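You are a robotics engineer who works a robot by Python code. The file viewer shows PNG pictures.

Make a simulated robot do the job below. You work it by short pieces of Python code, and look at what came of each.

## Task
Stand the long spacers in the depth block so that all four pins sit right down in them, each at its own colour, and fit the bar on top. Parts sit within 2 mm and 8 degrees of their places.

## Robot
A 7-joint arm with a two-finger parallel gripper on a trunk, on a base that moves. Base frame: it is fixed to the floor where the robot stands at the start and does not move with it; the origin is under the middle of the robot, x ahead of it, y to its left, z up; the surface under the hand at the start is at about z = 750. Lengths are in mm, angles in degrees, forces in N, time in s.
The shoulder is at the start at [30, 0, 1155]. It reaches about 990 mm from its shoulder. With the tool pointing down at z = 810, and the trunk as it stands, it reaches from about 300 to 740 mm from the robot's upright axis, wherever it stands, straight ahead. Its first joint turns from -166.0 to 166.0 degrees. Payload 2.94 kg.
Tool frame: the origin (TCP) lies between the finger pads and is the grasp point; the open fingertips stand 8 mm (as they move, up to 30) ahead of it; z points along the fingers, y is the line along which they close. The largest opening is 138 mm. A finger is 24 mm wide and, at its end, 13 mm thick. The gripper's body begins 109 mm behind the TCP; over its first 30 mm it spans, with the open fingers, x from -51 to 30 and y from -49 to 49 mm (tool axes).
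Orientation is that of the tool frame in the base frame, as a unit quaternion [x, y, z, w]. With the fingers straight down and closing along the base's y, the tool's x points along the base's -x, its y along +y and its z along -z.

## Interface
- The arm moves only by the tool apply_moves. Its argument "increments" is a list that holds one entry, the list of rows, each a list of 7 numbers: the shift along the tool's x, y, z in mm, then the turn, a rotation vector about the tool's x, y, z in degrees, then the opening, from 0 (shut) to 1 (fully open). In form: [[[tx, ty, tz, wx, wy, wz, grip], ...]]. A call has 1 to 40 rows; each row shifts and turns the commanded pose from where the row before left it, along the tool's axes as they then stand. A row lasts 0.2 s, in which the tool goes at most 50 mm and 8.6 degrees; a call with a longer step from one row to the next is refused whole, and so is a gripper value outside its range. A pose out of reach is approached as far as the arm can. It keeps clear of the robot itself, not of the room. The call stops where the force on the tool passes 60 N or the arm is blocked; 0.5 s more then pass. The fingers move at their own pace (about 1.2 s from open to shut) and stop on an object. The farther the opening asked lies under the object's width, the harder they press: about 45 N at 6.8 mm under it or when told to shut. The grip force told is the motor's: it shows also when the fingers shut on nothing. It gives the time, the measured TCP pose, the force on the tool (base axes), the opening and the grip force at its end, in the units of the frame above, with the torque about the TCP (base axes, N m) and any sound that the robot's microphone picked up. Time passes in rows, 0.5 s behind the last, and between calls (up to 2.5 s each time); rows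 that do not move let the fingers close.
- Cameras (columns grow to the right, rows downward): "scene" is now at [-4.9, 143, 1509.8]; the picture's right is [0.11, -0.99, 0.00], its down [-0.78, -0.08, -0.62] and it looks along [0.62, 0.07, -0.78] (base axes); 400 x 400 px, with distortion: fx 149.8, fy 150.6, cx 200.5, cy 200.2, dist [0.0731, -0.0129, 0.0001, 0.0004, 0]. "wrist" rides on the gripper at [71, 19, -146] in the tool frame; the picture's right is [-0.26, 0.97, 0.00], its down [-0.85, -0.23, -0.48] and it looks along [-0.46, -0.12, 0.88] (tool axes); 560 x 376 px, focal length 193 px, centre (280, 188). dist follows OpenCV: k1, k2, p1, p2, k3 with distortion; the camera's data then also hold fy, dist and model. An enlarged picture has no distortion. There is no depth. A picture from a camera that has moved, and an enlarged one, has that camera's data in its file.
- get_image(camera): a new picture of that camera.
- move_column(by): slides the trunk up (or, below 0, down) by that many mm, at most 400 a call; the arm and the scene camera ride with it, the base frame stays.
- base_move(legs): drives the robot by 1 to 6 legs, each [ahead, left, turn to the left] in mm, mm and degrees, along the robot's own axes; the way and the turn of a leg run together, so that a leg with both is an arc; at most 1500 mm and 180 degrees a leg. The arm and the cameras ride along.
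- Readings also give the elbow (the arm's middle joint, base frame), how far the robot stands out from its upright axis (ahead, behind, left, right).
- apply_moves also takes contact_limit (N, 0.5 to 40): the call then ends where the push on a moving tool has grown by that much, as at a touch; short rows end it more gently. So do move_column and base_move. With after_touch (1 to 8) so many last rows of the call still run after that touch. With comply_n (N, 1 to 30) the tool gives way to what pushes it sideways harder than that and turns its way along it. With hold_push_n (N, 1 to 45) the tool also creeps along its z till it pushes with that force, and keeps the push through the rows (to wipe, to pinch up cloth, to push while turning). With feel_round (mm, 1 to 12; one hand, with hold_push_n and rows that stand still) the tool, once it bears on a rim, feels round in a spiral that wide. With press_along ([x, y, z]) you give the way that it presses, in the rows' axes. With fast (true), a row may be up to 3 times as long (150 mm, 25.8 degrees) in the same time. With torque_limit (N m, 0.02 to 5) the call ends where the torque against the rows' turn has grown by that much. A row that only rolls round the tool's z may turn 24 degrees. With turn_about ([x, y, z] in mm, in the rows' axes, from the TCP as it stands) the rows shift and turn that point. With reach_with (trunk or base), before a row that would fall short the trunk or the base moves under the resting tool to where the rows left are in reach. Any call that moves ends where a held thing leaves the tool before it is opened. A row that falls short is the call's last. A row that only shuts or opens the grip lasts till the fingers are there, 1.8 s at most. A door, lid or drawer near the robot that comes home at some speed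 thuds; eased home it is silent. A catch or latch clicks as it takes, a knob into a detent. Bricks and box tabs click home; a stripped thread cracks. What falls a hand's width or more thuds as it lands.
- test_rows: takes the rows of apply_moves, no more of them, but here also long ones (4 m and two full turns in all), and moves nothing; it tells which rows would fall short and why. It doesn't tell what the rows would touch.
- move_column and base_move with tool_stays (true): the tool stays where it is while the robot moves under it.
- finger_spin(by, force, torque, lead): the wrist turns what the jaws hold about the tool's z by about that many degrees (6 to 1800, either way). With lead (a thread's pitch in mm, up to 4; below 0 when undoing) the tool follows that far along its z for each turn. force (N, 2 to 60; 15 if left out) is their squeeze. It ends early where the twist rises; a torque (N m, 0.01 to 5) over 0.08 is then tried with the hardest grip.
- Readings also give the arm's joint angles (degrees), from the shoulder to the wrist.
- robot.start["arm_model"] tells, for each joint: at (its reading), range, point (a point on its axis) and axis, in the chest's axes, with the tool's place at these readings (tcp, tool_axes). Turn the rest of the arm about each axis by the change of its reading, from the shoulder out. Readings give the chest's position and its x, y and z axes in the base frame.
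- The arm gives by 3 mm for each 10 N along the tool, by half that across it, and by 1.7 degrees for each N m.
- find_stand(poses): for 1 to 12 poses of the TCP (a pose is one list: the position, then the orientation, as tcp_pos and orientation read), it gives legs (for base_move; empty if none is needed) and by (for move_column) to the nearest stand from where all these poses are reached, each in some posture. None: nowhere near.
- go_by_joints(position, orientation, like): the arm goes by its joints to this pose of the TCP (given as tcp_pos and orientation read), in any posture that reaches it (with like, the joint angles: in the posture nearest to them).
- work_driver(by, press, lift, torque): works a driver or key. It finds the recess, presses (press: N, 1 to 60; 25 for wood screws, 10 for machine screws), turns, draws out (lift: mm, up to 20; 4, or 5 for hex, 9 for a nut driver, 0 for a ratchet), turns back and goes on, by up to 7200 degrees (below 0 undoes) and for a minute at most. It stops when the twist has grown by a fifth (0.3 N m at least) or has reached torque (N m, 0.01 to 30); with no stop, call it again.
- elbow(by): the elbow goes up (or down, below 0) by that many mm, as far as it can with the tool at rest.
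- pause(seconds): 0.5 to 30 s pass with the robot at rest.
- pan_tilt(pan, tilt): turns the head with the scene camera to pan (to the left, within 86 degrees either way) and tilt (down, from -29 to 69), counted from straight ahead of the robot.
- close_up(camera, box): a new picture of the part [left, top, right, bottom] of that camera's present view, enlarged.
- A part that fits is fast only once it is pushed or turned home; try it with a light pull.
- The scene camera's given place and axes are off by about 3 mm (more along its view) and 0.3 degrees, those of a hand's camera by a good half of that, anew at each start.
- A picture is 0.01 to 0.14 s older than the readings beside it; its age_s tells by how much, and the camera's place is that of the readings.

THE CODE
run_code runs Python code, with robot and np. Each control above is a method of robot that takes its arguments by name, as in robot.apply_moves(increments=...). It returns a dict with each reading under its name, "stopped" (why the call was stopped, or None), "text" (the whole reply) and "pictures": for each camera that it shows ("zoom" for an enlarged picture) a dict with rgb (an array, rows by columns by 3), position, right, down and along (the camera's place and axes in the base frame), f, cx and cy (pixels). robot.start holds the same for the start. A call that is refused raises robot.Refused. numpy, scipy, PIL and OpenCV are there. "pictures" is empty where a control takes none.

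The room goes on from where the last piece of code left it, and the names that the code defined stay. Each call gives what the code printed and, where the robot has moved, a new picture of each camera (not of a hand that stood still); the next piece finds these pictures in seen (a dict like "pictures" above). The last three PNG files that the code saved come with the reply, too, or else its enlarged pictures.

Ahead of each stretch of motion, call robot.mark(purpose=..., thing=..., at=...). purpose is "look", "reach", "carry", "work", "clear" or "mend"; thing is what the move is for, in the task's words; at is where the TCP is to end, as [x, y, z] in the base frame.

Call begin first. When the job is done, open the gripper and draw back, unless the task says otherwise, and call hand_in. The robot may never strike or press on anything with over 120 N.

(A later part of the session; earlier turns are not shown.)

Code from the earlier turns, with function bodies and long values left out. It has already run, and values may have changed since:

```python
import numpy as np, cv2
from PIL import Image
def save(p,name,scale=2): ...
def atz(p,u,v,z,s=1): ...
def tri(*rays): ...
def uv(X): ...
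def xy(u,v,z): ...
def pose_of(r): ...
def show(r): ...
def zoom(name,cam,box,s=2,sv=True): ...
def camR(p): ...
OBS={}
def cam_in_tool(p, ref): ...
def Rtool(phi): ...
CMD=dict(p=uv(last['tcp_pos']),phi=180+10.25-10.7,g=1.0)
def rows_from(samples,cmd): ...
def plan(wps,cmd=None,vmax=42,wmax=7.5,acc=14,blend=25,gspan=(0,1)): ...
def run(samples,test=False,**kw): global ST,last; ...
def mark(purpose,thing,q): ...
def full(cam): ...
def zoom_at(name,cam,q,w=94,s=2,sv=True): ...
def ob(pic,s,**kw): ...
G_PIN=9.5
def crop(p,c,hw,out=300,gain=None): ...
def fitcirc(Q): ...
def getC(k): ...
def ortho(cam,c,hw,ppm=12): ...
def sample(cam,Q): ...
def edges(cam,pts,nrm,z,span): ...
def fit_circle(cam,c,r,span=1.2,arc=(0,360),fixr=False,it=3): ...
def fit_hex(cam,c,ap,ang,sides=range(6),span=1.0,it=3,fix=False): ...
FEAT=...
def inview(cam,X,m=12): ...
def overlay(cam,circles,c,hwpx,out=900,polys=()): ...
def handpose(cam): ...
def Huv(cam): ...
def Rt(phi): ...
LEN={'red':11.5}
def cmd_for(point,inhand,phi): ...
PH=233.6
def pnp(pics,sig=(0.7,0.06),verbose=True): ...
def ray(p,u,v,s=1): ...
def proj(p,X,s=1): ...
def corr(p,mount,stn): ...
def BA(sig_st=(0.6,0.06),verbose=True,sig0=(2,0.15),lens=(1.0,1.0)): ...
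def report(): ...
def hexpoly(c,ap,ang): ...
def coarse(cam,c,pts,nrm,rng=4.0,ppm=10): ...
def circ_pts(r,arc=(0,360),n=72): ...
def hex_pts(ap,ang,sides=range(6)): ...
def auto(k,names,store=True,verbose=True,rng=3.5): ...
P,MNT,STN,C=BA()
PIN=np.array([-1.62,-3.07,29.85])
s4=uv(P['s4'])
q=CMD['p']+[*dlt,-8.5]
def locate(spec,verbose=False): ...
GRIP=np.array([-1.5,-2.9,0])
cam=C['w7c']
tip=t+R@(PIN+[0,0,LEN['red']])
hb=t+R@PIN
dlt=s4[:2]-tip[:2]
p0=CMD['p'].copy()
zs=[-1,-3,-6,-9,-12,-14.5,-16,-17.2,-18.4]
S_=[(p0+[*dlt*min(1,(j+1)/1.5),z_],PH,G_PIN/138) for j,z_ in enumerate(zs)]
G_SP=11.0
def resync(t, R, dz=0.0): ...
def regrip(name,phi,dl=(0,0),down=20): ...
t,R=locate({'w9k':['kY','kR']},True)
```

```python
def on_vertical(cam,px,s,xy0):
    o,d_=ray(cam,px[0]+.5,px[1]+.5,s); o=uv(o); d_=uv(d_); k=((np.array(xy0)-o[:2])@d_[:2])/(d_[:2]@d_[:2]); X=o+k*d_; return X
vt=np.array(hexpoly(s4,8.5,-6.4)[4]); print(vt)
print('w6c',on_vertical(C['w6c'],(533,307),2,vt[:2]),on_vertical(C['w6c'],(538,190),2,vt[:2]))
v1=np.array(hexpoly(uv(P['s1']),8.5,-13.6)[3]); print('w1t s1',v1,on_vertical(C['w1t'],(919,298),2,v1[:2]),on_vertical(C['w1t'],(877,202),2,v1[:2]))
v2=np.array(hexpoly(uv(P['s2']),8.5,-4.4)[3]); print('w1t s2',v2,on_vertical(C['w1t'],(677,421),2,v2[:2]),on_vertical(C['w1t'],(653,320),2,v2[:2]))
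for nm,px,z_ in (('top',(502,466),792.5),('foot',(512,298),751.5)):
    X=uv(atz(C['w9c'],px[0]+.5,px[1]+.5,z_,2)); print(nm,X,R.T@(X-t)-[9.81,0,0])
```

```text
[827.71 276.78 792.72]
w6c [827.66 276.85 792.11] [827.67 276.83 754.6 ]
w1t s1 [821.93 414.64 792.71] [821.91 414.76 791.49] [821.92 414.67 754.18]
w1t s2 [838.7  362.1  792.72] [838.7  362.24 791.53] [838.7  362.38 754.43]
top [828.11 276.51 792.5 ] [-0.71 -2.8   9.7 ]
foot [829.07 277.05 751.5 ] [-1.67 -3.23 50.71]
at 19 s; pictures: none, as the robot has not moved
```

```python
FOOT=np.array([-0.75,-3.0,48.9]); OFF=np.array([0.5,1.2,0.6])
def cmd_for(point,inhand,phi): return np.array(point,float)-Rt(phi)@(inhand-GRIP)+OFF
PHS=239.95
kR=uv(P['kR']); q=cmd_for(kR+[0,0,7],FOOT,PHS); p0=CMD['p'].copy(); print(p0,q)
mark('carry','long spacer with the red pin',q)
r=run(plan([(p0[0],p0[1],p0[2]+58,PH,G_SP),(q[0],q[1],q[2]+32,PHS,G_SP),(*q,PHS,G_SP)],blend=[35,22]))
zoom('w10c','wrist',[232,125,326,188]); zoom_at('s10a','scene',(719,236,795),33,2.5)
```

```text
[834.54 286.02 802.84] [719.32 237.59 833.28]
ST 10 rows 8 stopped None | cmd [719.32 237.59 833.28] 240.0 | read [717.67 235.85 834.7 ] 240.1 tilt [-0.21 -0.1 ] | F [-0.1, 0.1, -0.3] T [0.01, 0.0, -0.02] w 17.2 grip 32.0
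['joint angles: [7.6, 47.0, 7.3, 99.3, -9.5, 34.6, -55.2]', "joints allow a turn about the tool's z of: [280.0, -150.0]"]
at 21 s; pictures: scene, wrist, w10c.png, s10a.png
```

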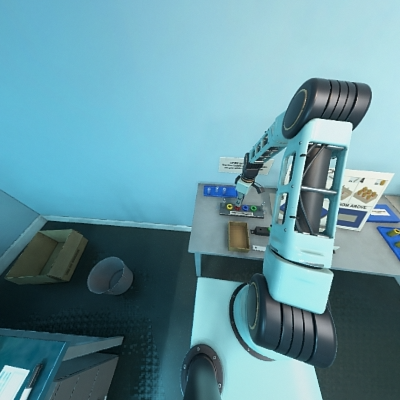

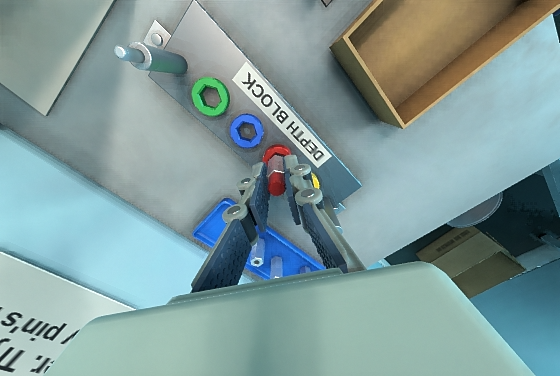

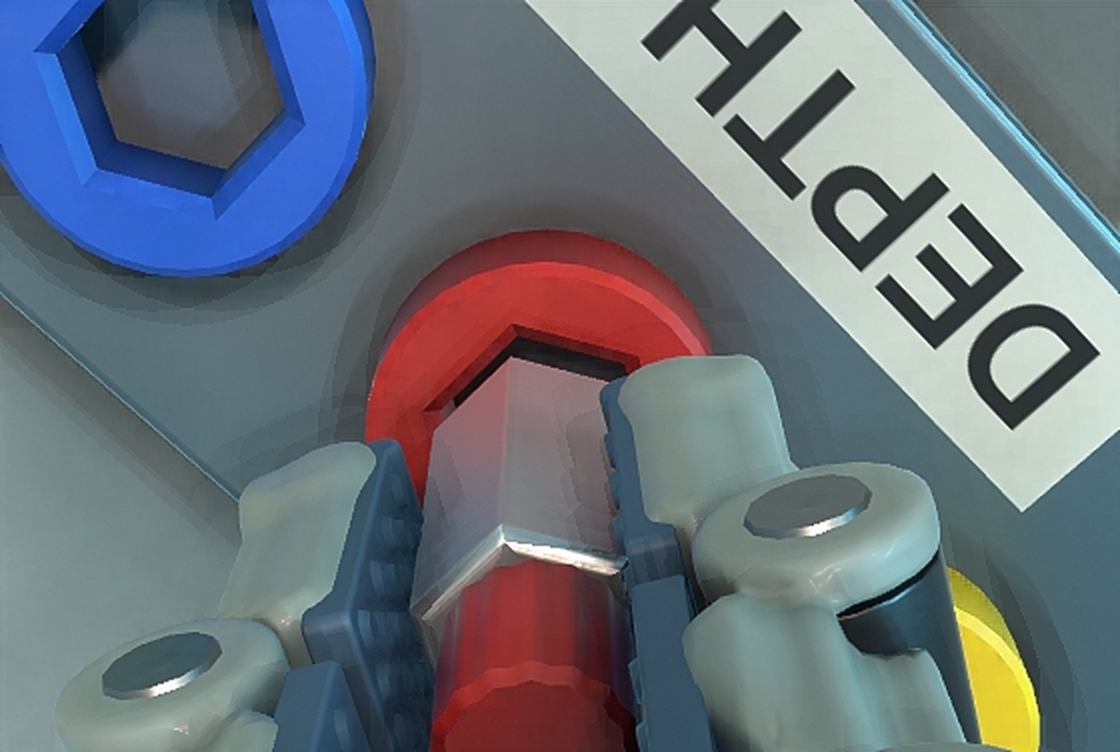

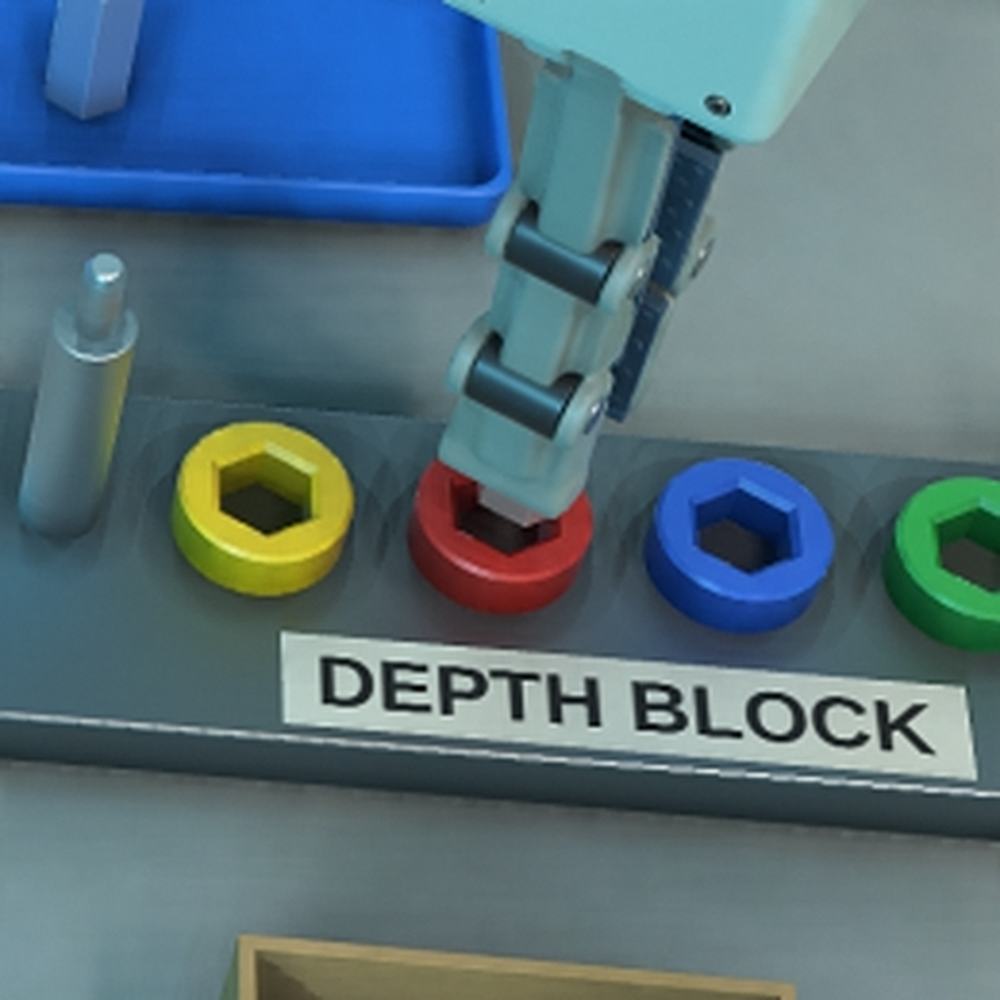

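```python
zoom_at('w10k','wrist',(718.4,167,777),130,sv=False)
t,R=locate({'w10k':['kB','kG']},True)
foot=t+R@FOOT; print('foot',foot,'socket',kR,'corr',kR[:2]-foot[:2])
def hexH(t,R,inh,dz): return [t+R@(inh+[9.81*np.cos(np.radians(60*j)),9.81*np.sin(np.radians(60*j)),dz]) for j in range(6)]
Image.fromarray(overlay(C['w10c'],[(*kR,16.25,(0,255,255))],kR,110,900,[(hexpoly(kR,10.4,-0.35),(255,255,0)),(hexH(t,R,FOOT,-1.1),(0,255,0)),(hexH(t,R,FOOT,-39),(0,255,0))])).save('chk.png')
```

```text
w10k kB [2.23 0.15] score 0.61 r 10.40 e 0.025 n 90 ok
w10k kG [2.24 0.21] score 0.67 r 10.39 e 0.027 n 90 ok
pnp [-2.08 -0.53  0.13 -0.01  0.03 -0.01] [('kB', [0.1, 0.0]), ('kG', [-0.0, -0.1])]
hand [714.76 235.17 833.44] tilt [-0.29 -0.06] phi 240.08 cmd-grip [ 1.29  2.57 -0.14]
foot [717.49 234.28 784.53] socket [718.53 235.69 776.78] corr [1.04 1.42]
at 21 s; pictures: chk.png
```

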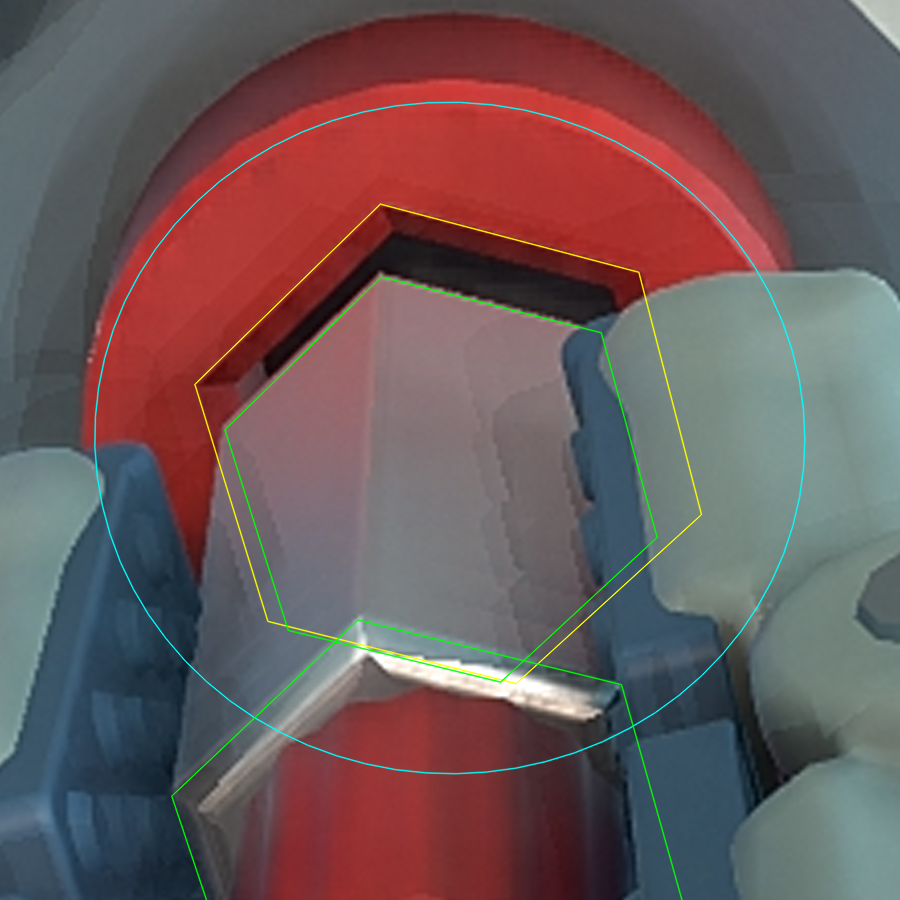

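```python
def lower(dlt,depth,phi,g,limit,name,over=1.3,step=4.5):
    p0=CMD['p'].copy(); tot=depth+over
    zs=[1.5,4.0]
    while zs[-1]<tot-4.5: zs.append(min(zs[-1]+step,tot-4.0))
    zs+=[tot-2.4,tot-1.2,tot]
    S_=[(p0+[*np.array(dlt)*min(1,(j+1)/1.5),-z_],phi,g/138) for j,z_ in enumerate(zs)]
    mark('carry',name,S_[-1][0]+[0,0,over])
    return run(S_,contact_limit=limit)
r=lower(kR[:2]-foot[:2],foot[2]-765.2,239.6,G_SP,6,'long spacer with the red pin')
zoom('w11c','wrist',[232,135,326,198]); zoom_at('s11a','scene',(719,236,790),33,2.5); zoom_at('w11k','wrist',(718.4,167,777),140,sv=False)
t,R=locate({'w11k':['kB','kG']},True); print('foot',t+R@FOOT)
```

```text
ST 11 rows 8 stopped None | cmd [720.35 239.01 812.65] 239.6 | read [719.46 236.74 815.2 ] 239.5 tilt [-0.42 -0.19] | F [-2.1, -2.7, 2.4] T [-0.13, 0.09, 0.06] w 17.2 grip 32.4
['joint angles: [6.9, 49.5, 6.8, 98.2, -9.7, 33.2, -54.3]', "joints allow a turn about the tool's z of: [280.0, -150.0]"]
w11k kB [1.29 0.1 ] score 0.64 r 10.47 e 0.023 n 90 ok
w11k kG [ 1.31 -0.16] score 0.73 r 10.48 e 0.025 n 90 ok
pnp [-0.93 -0.24 -0.85 -0.    0.02 -0.01] [('kB', [-0.1, -0.0]), ('kG', [0.1, 0.0])]
hand [715.88 237.12 814.32] tilt [-0.33 -0.17] phi 239.56 cmd-grip [ 1.21  2.07 -1.64]
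foot [718.57 236.1  765.4 ]
at 23 s; pictures: scene, wrist, w11c.png, s11a.png
```

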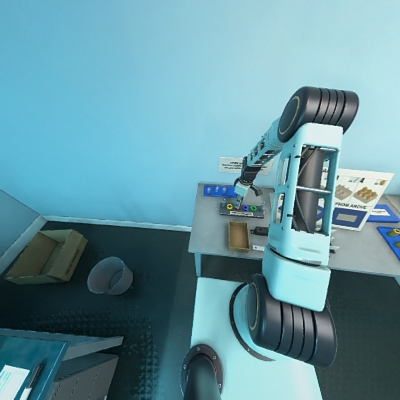

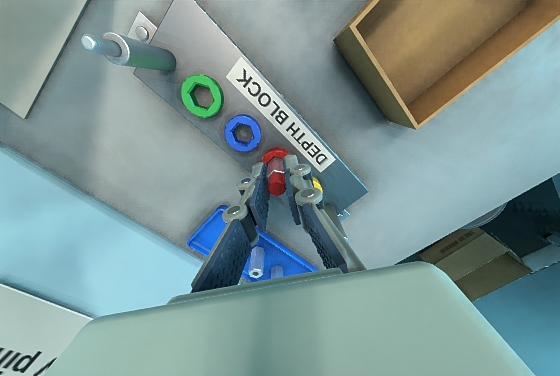

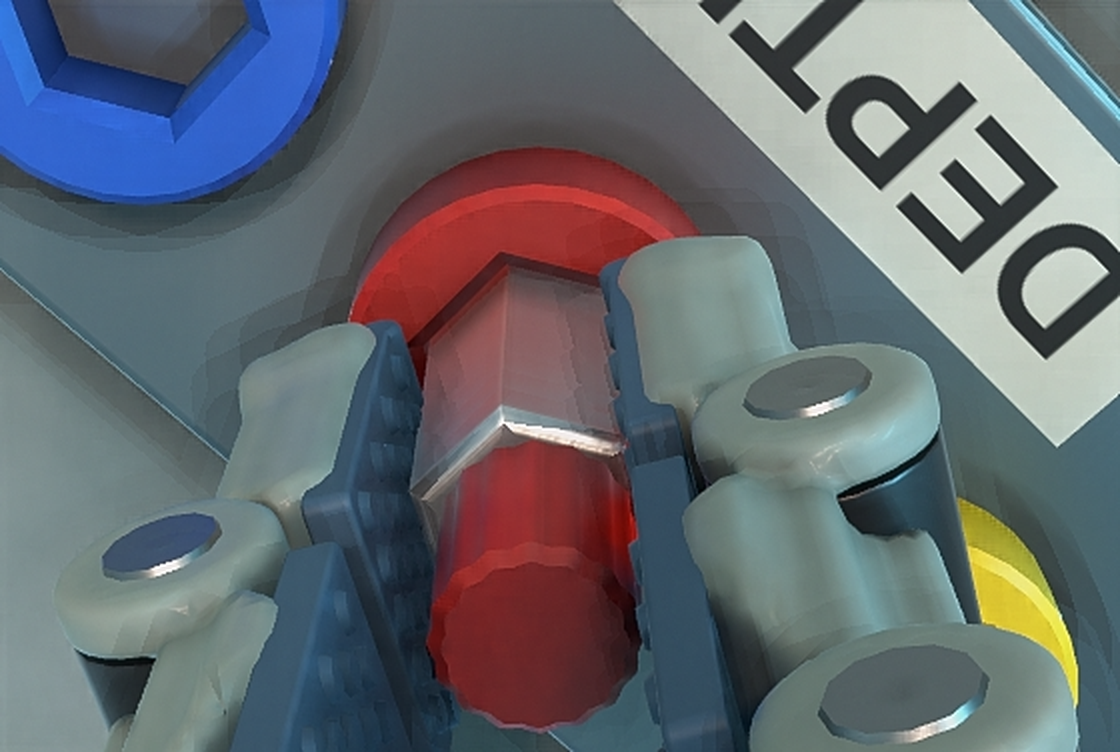

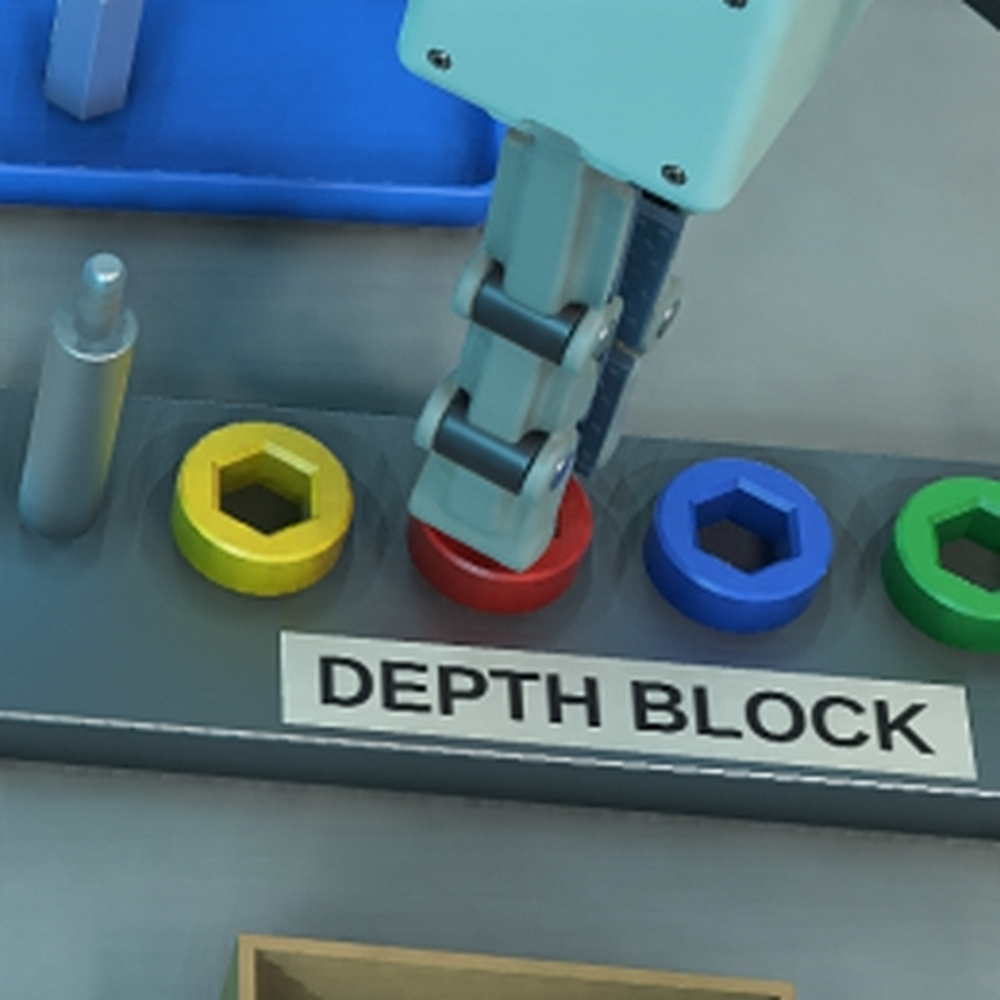

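```python
OFF=np.array([0.8,1.6,0.4])
def release_to(name,nxt,target,phi,wend=27,up=52,tipz=None):
    p0=CMD['p'].copy(); ph0=CMD['phi']
    mark('clear',name,p0+[0,0,up])
    S_=[(p0,ph0,26/138)]
    cmd=dict(p=p0,phi=ph0,g=26/138)
    S2=plan([(p0[0],p0[1],p0[2]+up+22,ph0,26),(target[0],target[1],max(target[2]+45,p0[2]+up+15),phi,wend),(*target,phi,wend)],cmd=cmd,blend=[26,32])
    return S_,S2
def go_two(S_,S2,nxt,target,ksplit):
    run(S_+S2[:ksplit]); mark('reach',nxt,target); return run(S2[ksplit:])
pg=uv(P['pG']); q=cmd_for([pg[0],pg[1],784.66+26],PIN,240); print(q)
S_,S2=release_to('long spacer with the red pin','green pin',q,240)
for s_ in S2: print(s_[0],round(s_[1],1))
```

```text
[578.62  89.76 840.91]
[720.35 239.01 820.54] 239.6
[720.35 239.01 841.58] 239.6
[718.27 236.82 875.31] 239.6
[693.92 211.17 886.52] 239.7
[666.76 182.57 886.37] 239.8
[639.6  153.97 886.23] 239.8
[612.44 125.37 886.09] 239.9
[587.36  98.96 882.85] 240.0
[578.62  89.76 861.94] 240.0
[578.62  89.76 846.17] 240.0
[578.62  89.76 840.91] 240.0
at 23 s; pictures: none, as the robot has not moved
```

```python
def release(name,up=46,w=26):
    p0=CMD['p'].copy(); ph0=CMD['phi']; mark('clear',name,p0+[0,0,up])
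    return run([(p0,ph0,w/138)]+plan([(p0[0],p0[1],p0[2]+up,ph0,w)],cmd=dict(p=p0,phi=ph0,g=w/138)))
release('long spacer with the red pin')
p0=CMD['p'].copy(); mark('reach','green pin',q)
r=run(plan([(p0[0]-25,p0[1]-26,p0[2]+20,239.7,27),(q[0],q[1],q[2]+35,240,27),(*q,240,27)],blend=[25,25]))
zoom('w13c','wrist',[232,130,326,193]); zoom_at('s13a','scene',(719,236,800),33,2.5)
```

```text
ST 12 rows 5 stopped None | cmd [720.35 239.01 858.65] 239.6 | read [721.81 238.94 860.5 ] 239.5 tilt [-0.21 -0.09] | F [0.0, -1.0, 0.6] T [-0.01, -0.03, 0.0] w 26.5 grip 0.1
['joint angles: [7.5, 44.1, 7.8, 99.2, -9.1, 37.5, -54.6]', "joints allow a turn about the tool's z of: [280.0, -150.0]"]
ST 13 rows 9 stopped None | cmd [578.62  89.76 840.91] 240.0 | read [580.82  89.52 842.8 ] 239.9 tilt [0. 0.] | F [0.2, 0.2, 0.7] T [-0.01, 0.0, 0.0] w 26.5 grip 0.0
['joint angles: [30.4, 36.5, 7.4, 121.2, -11.5, 22.9, -74.3]', "joints allow a turn about the tool's z of: [310.0, -140.0]"]
at 28 s; pictures: scene, wrist, w13c.png, s13a.png
```

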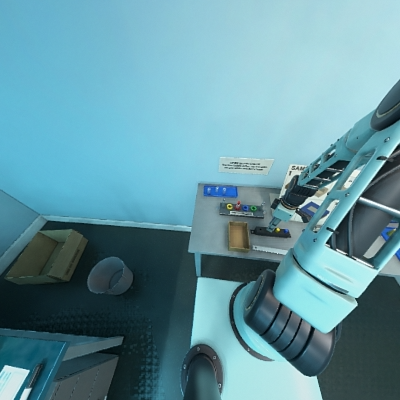

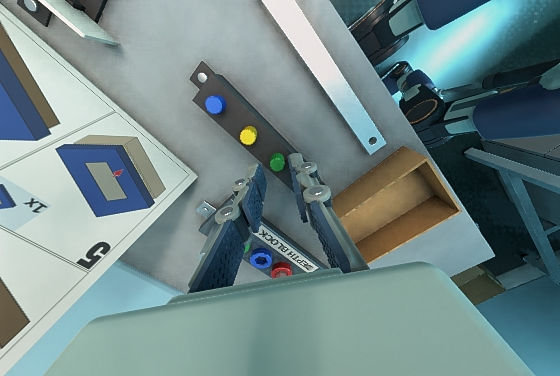

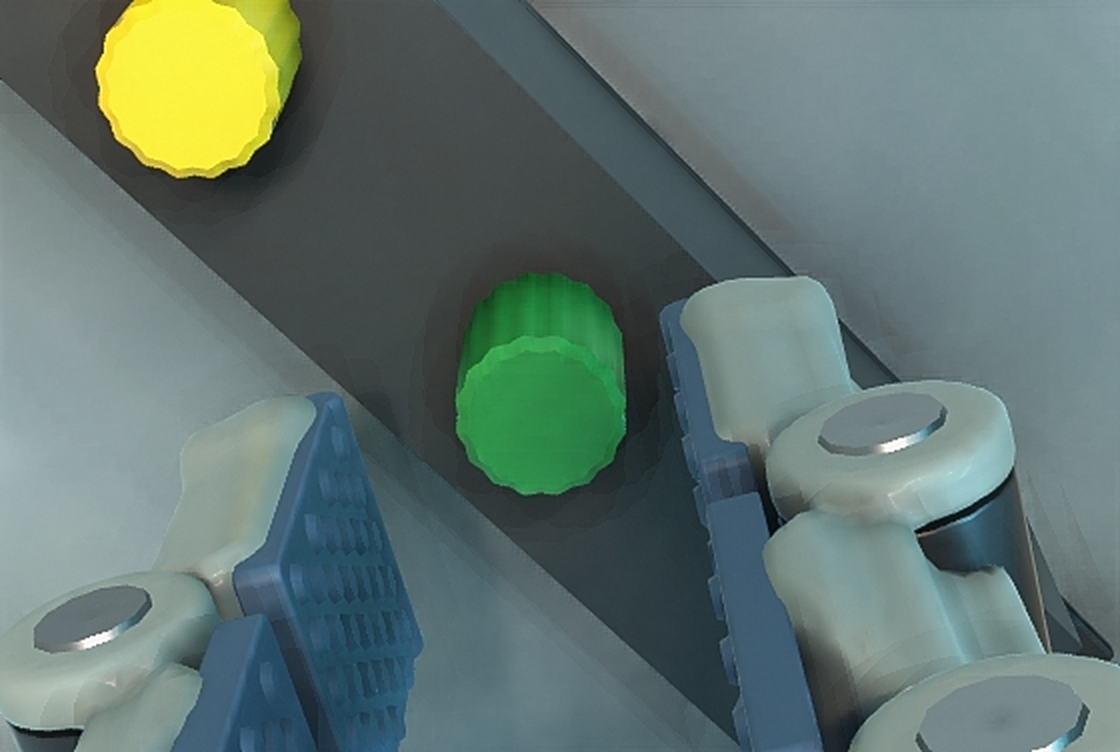

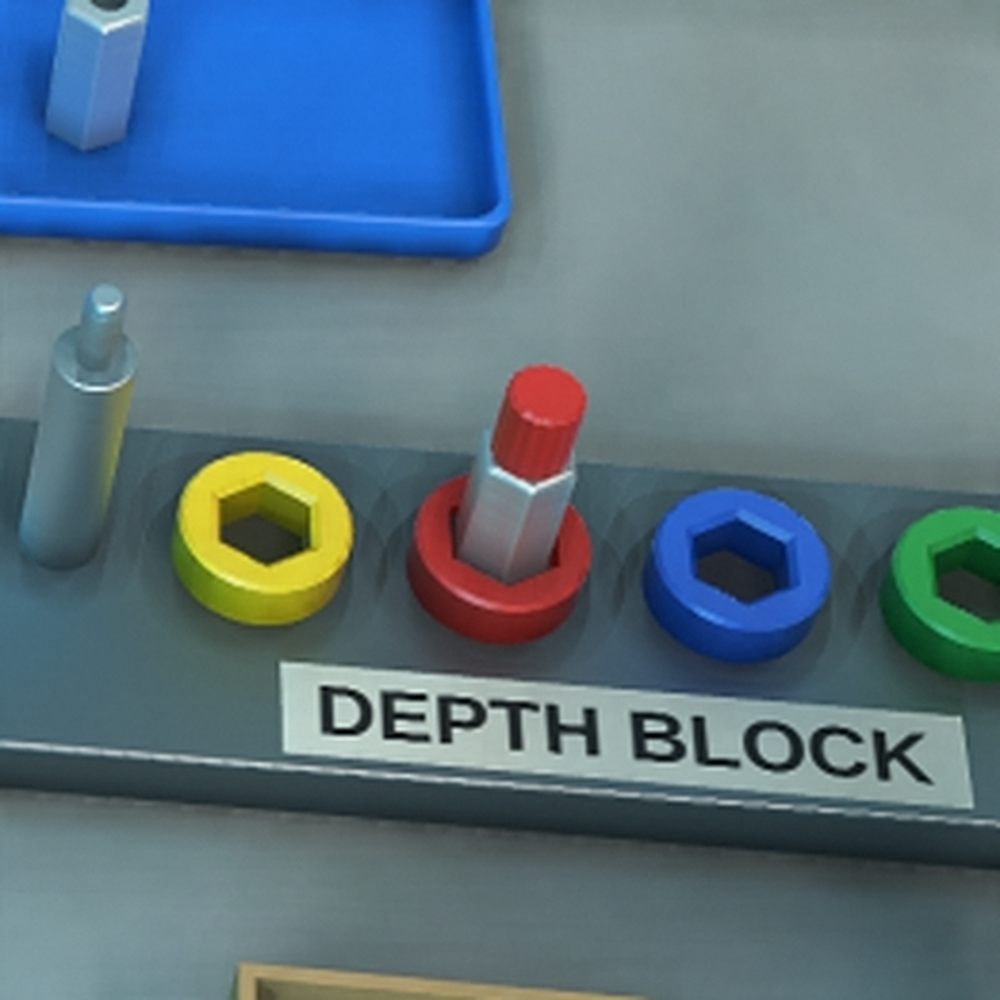

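```python
FEAT.update({n:('c',7.33,0.7) for n in ('pG','pY','pB')})
zoom_at('w13p','wrist',(578,35,802),110,sv=False); zoom_at('w13b','wrist',uv(P['barL']),94,sv=False); zoom_at('w13k','wrist',uv(P['kB']),94,sv=False)
t,R=locate({'w13c':['pG'],'w13p':['pY','pB'],'w13b':['barL']},True)
def seen_at(k,n): return uv(atz(C[k],*OBS[n][k],P[n][2]))
pg=seen_at('w13c','pG'); print(pg,'in hand',R.T@(pg-t))
```

```text
w13c pG [ 0.36 -0.18] score 0.75 r 7.31 e 0.112 n 58 BAD
w13p pY [ 0.5  -0.24] score 0.90 r 7.32 e 0.114 n 68 BAD
w13p pB [ 0.6  -0.36] score 0.85 r 7.32 e 0.081 n 68 ok
w13b barL [0.67 0.09] score 0.91 r 4.85 e 0.039 n 76 ok
pnp [-0.51  0.16 -0.39 -0.02  0.02  0.08] [('pB', [0.0, 0.1]), ('barL', [0.0, -0.1])]
hand [576.3   90.41 840.78] tilt [-0.23 -0.04] phi 240.04 cmd-grip [-0.94 -0.5   0.14]
Traceback (most recent call last):
  File "code44", line 6, in <module>
    pg=seen_at('w13c','pG'); print(pg,'in hand',R.T@(pg-t))
  File "code44", line 5, in seen_at
    def seen_at(k,n): return uv(atz(C[k],*OBS[n][k],P[n][2]))
                                          ~~~~~~^^^
KeyError: 'w13c'
at 28 s; pictures: 121_zoom.png, 122_zoom.png, 123_zoom.png
```

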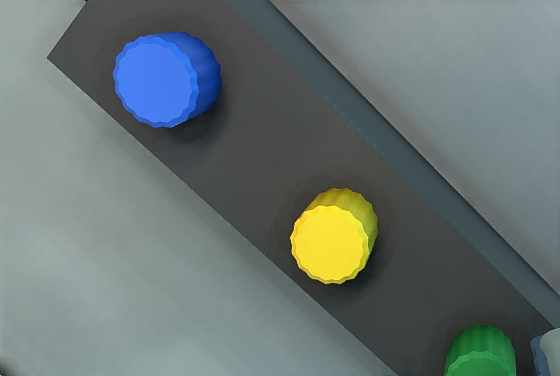

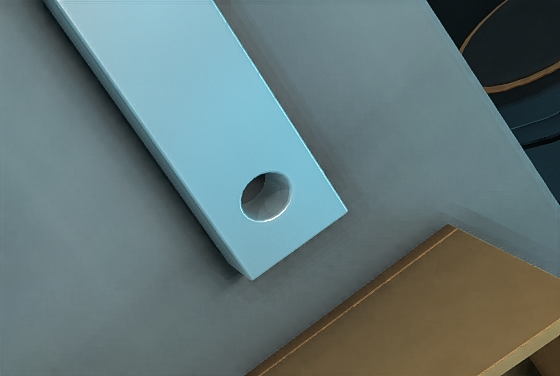

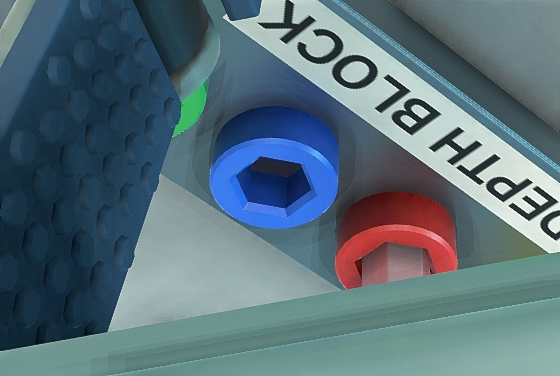

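```python
def pin_at(k,n):
    cam=C[k]; c0=uv(P[n]); c0[2]=801.7
    c_,sc_=coarse(cam,c0,*circ_pts(7.33),3.5); cc,rr,e_,ni=fit_circle(cam,c_,7.33,span=0.45); print(n,cc,'score %.2f r %.2f e %.2f'%(sc_,rr,e_)); return cc
def grab_pin(name,pc,t,R):
    hb=t+R@PIN; dl=np.array([pc[0],pc[1],784.66])-hb; print('move',dl)
    p0=CMD['p'].copy(); q=p0+dl; ph=CMD['phi']; mark('reach',name,q)
    S_=[(p0+[dl[0]*.7,dl[1]*.7,dl[2]*.22],ph,26/138),(p0+[dl[0],dl[1],dl[2]*.6],ph,25/138),(p0+[dl[0],dl[1],dl[2]*.88],ph,24/138),(q,ph,23/138),(q,ph,G_PIN/138)]
    return run(S_)
pg=pin_at('w13c','pG')
r=grab_pin('green pin',pg,t,R)
zoom('w14c','wrist',[232,130,326,193]); zoom_at('w14p','wrist',(578,30,802),120,sv=False); zoom_at('w14b','wrist',uv(P['barL']),94,sv=False)
t,R=locate({'w14p':['pY','pB'],'w14b':['barL']},True); print('head underside',t+R@PIN)
```

```text
pG [577.76  88.26 801.7 ] score 0.75 r 7.31 e 0.11
move [ -1.88  -2.   -26.26]
ST 14 rows 5 stopped None | cmd [576.74  87.76 814.65] 240.0 | read [575.85  88.01 814.9 ] 240.0 tilt [ 0.15 -0.06] | F [1.9, 0.6, 0.6] T [0.01, -0.07, 0.0] w 14.7 grip 26.1
['joint angles: [29.8, 40.4, 6.1, 121.1, -12.5, 18.8, -73.7]', "joints allow a turn about the tool's z of: [320.0, -140.0]"]
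w14p pY [ 2.17 -1.19] score 0.89 r 7.35 e 0.089 n 65 ok
w14p pB [ 2.34 -1.41] score 0.85 r 7.33 e 0.092 n 72 ok
w14b barL [ 2.16 -1.08] score 0.90 r 4.87 e 0.039 n 83 ok
pnp [-2.13  0.76 -0.42  0.03  0.06  0.02] [('pY', [-0.6, 0.2]), ('pB', [0.4, -0.1]), ('barL', [0.1, -0.1])]
hand [572.35  87.97 813.41] tilt [ 0.16 -0.13] phi 240.07 cmd-grip [ 1.12 -0.06  1.23]
head underside [575.91  87.77 783.57]
at 29 s; pictures: scene, wrist, w14c.png
```

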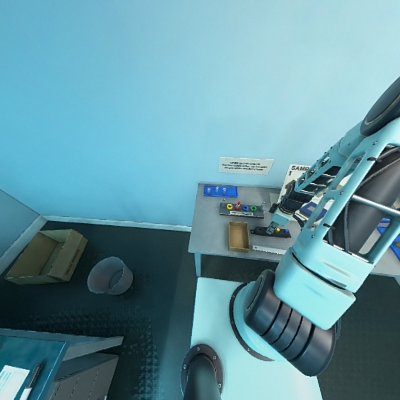

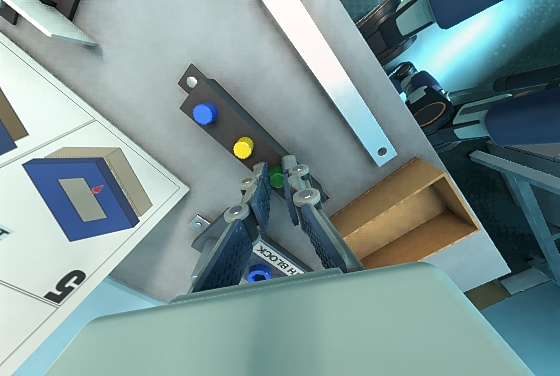

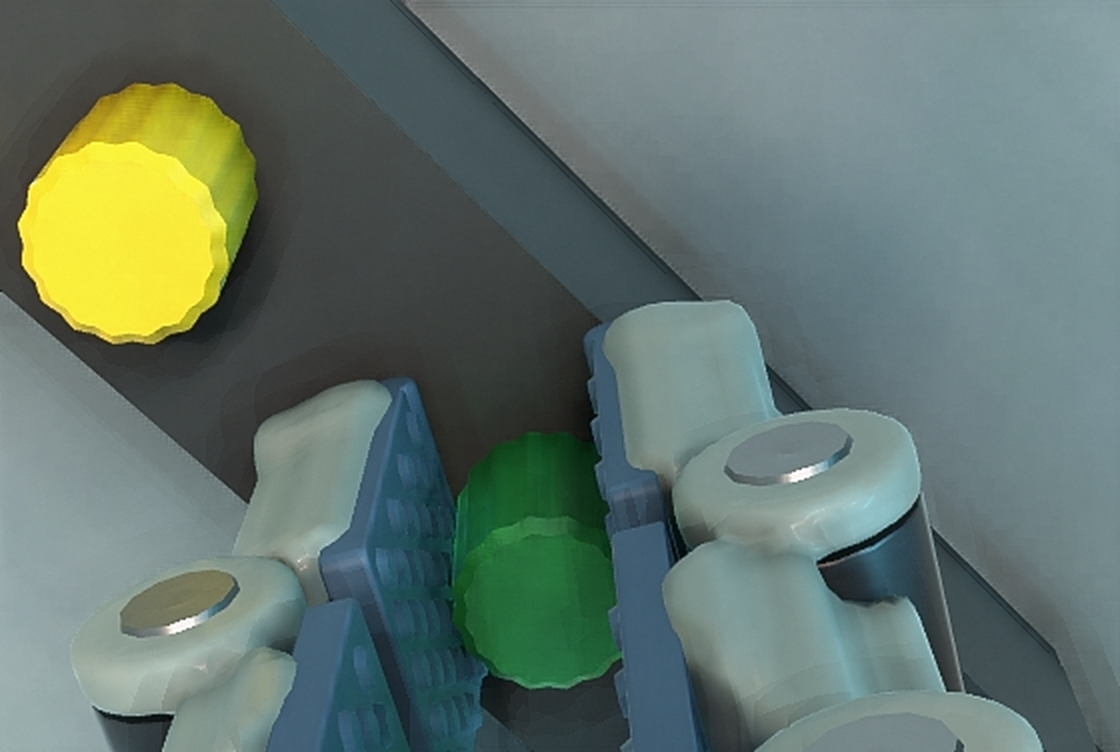

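```python
def held_pin(k,t,R,ztop=801.7):
    cam=C[k]; g=t+R@np.array([-2.2,-3.05,0]); c0=np.array([g[0],g[1],ztop])
    c_,sc_=coarse(cam,c0,*circ_pts(7.33),3.0); cc,rr,e_,ni=fit_circle(cam,c_,7.33,span=0.45,fixr=True)
    hb=cc-[0,0,17.04]; inh=R.T@(hb-t); print('held pin',cc,'score %.2f e %.2f'%(sc_,e_),'head underside in hand',inh)
    return inh,overlay(cam,[(*cc,7.33,(255,0,255)),(*hb,7.33,(255,255,0))],cc-[0,0,8],90,600)
PING,im=held_pin('w14c',t,R); Image.fromarray(im).save('chk.png')
tgt=(*CMD['p'][:2],CMD['p'][2]+50,240,G_PIN); mark('carry','green pin',tgt)
r=run(plan([tgt]))
zoom('w15c','wrist',[232,130,326,193]); zoom_at('s15a','scene',(578,88,825),33,2.5)
```

```text
held pin [576.65  89.62 801.7 ] score 0.49 e 0.11 head underside in hand [-3.59 -2.8  28.76]
ST 15 rows 4 stopped None | cmd [576.74  87.76 864.65] 240.0 | read [575.78  89.25 864.8 ] 240.0 tilt [ 0.05 -0.1 ] | F [-0.3, -0.3, 0.1] T [-0.02, 0.01, -0.02] w 14.7 grip 26.2
['joint angles: [32.0, 32.9, 8.7, 122.2, -11.2, 25.5, -75.0]', "joints allow a turn about the tool's z of: [310.0, -140.0]"]
at 31 s; pictures: scene, wrist, chk.png, w15c.png, s15a.png
```

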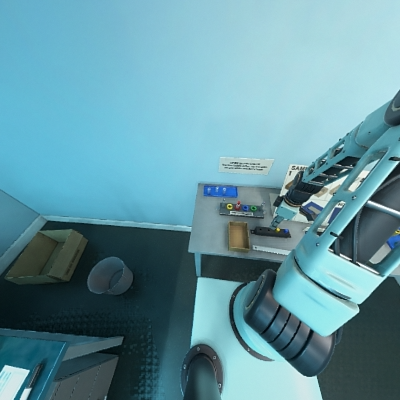

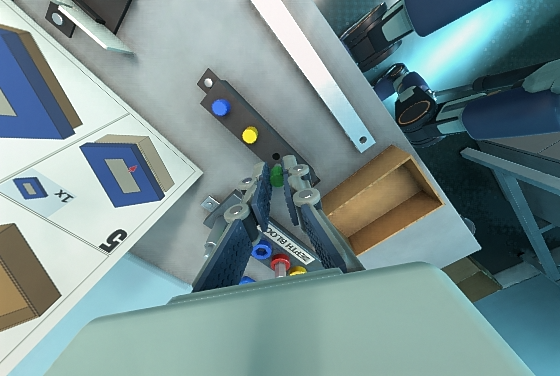

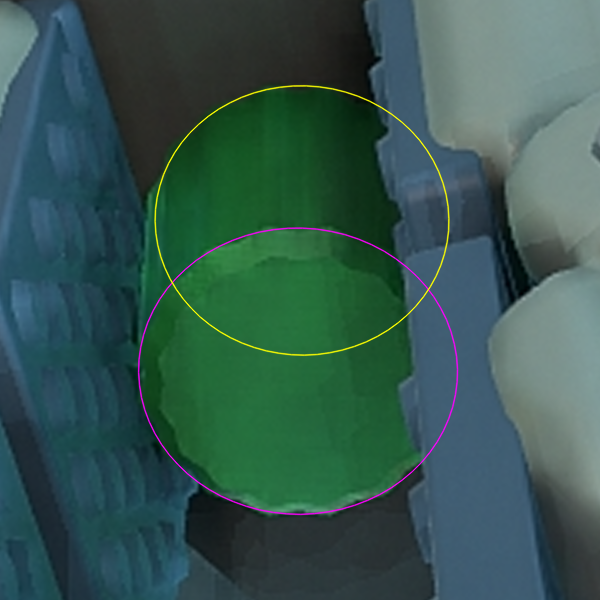

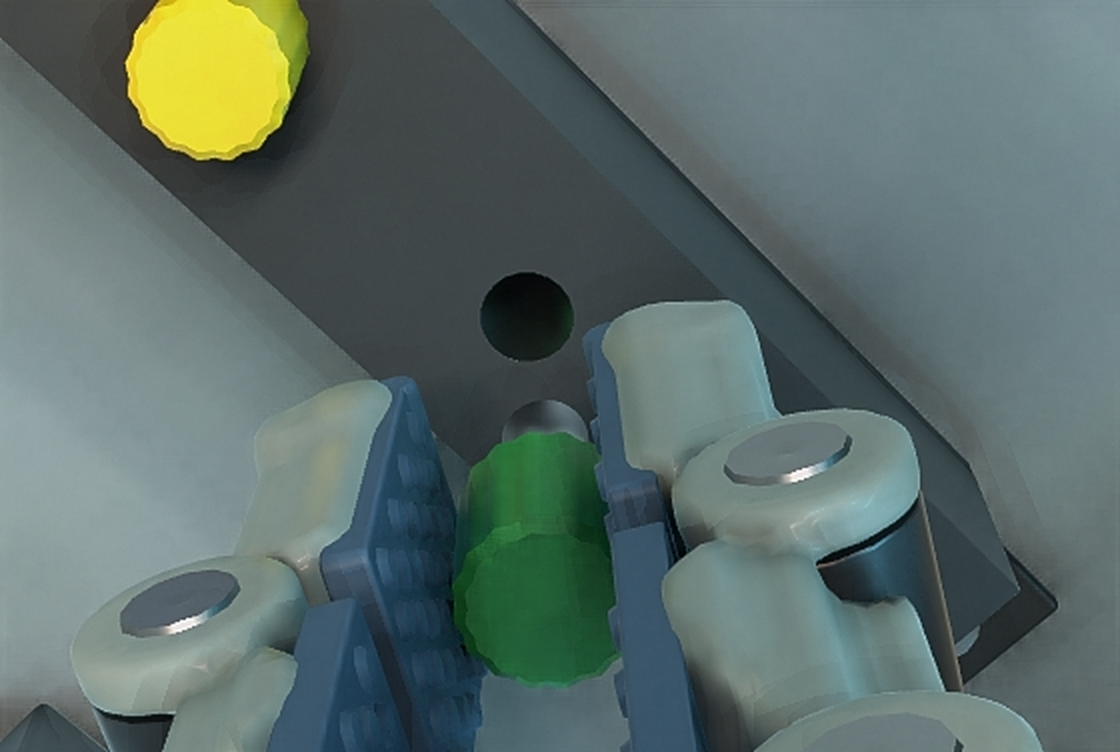

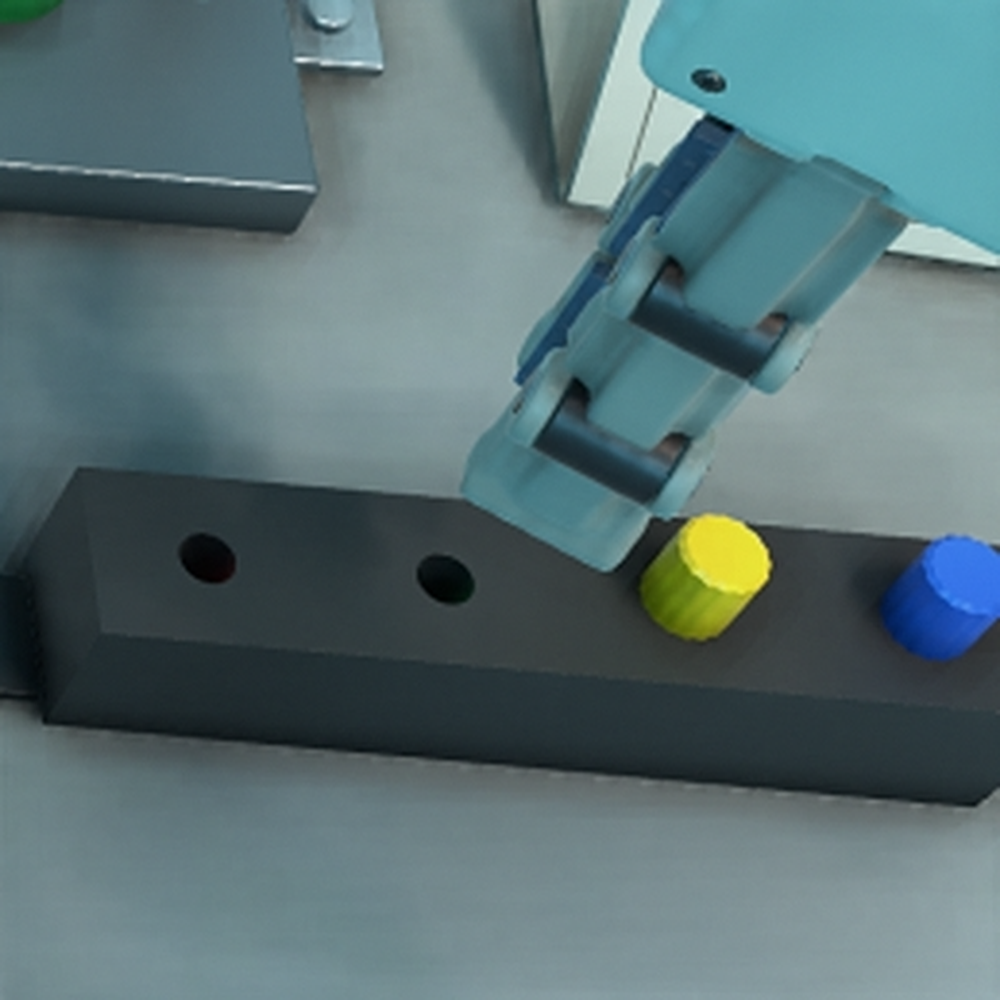

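```python
def shank(k,px,inh,r=3.6):
    cam=getC(k); t_,R_=Huv(cam); o,d_=ray(cam,px[0]+.5,px[1]+.5,2); o=R_.T@(uv(o)-t_); d_=R_.T@uv(d_)
    s_=np.linspace(170,260,9001); X=o+s_[:,None]*d_; dist=np.linalg.norm(X[:,:2]-inh[:2],axis=1); j=np.argmax(dist<r)
    return X[j,2]-inh[2],X[j]
for r_ in (3.4,3.6,3.8): print(r_,'red',shank('w4c',(541,398),PIN,r_),'green',shank('w15c',(545,400),PING,r_))
print('head check',shank('w4c',(533,404),PIN,7.4),shank('w15c',(541,432),PING,7.4))
```

```text
3.4 red (np.float64(11.756720220097172), array([ 1.68, -2.24, 41.61])) green (np.float64(17.21871935379742), array([-0.22, -2.44, 45.98]))
3.6 red (np.float64(11.24370030202899), array([ 1.86, -2.18, 41.09])) green (np.float64(16.687210501892633), array([-0.02, -2.38, 45.45]))
3.8 red (np.float64(10.721352749086854), array([ 2.06, -2.12, 40.57])) green (np.float64(16.165026366687908), array([ 0.18, -2.32, 44.92]))
head check (np.float64(0.10891106931821781), array([ 5.65, -1.69, 29.96])) (np.float64(-0.3058469917531177), array([ 3.7 , -1.54, 28.45]))
at 31 s; pictures: none, as the robot has not moved
```

```python
LEN['green']=17.3; PH=226.6; s1=uv(P['s1']); OFF=np.array([0.5,1.5,1.0])
q=cmd_for(s1+[0,0,8.5],PING+[0,0,LEN['green']],PH); p0=CMD['p'].copy(); print(q)
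mark('carry','green pin',q)
r=run(plan([(p0[0]+35,p0[1]+45,908,239,G_PIN),(q[0],q[1],905,PH,G_PIN),(*q,PH,G_PIN)],blend=[35,35]))
zoom('w16c','wrist',[232,130,326,193]); zoom_at('s16a','scene',(835,400,812),33,2.5); zoom_at('w16s','wrist',(844,338,793),110)
```

```text
[830.6  412.24 848.27]
ST 16 rows 15 stopped None | cmd [830.6  412.24 848.27] 226.6 | read [832.25 412.45 846.5 ] 226.4 tilt [-0.11 -0.04] | F [0.3, 0.0, -0.7] T [0.02, 0.01, -0.01] w 14.7 grip 26.7
['joint angles: [-10.7, 62.5, 7.2, 62.7, -7.8, 55.3, -28.5]', "joints allow a turn about the tool's z of: [230.0, -160.0]"]
at 34 s; pictures: scene, wrist, w16c.png, s16a.png, w16s.png
```

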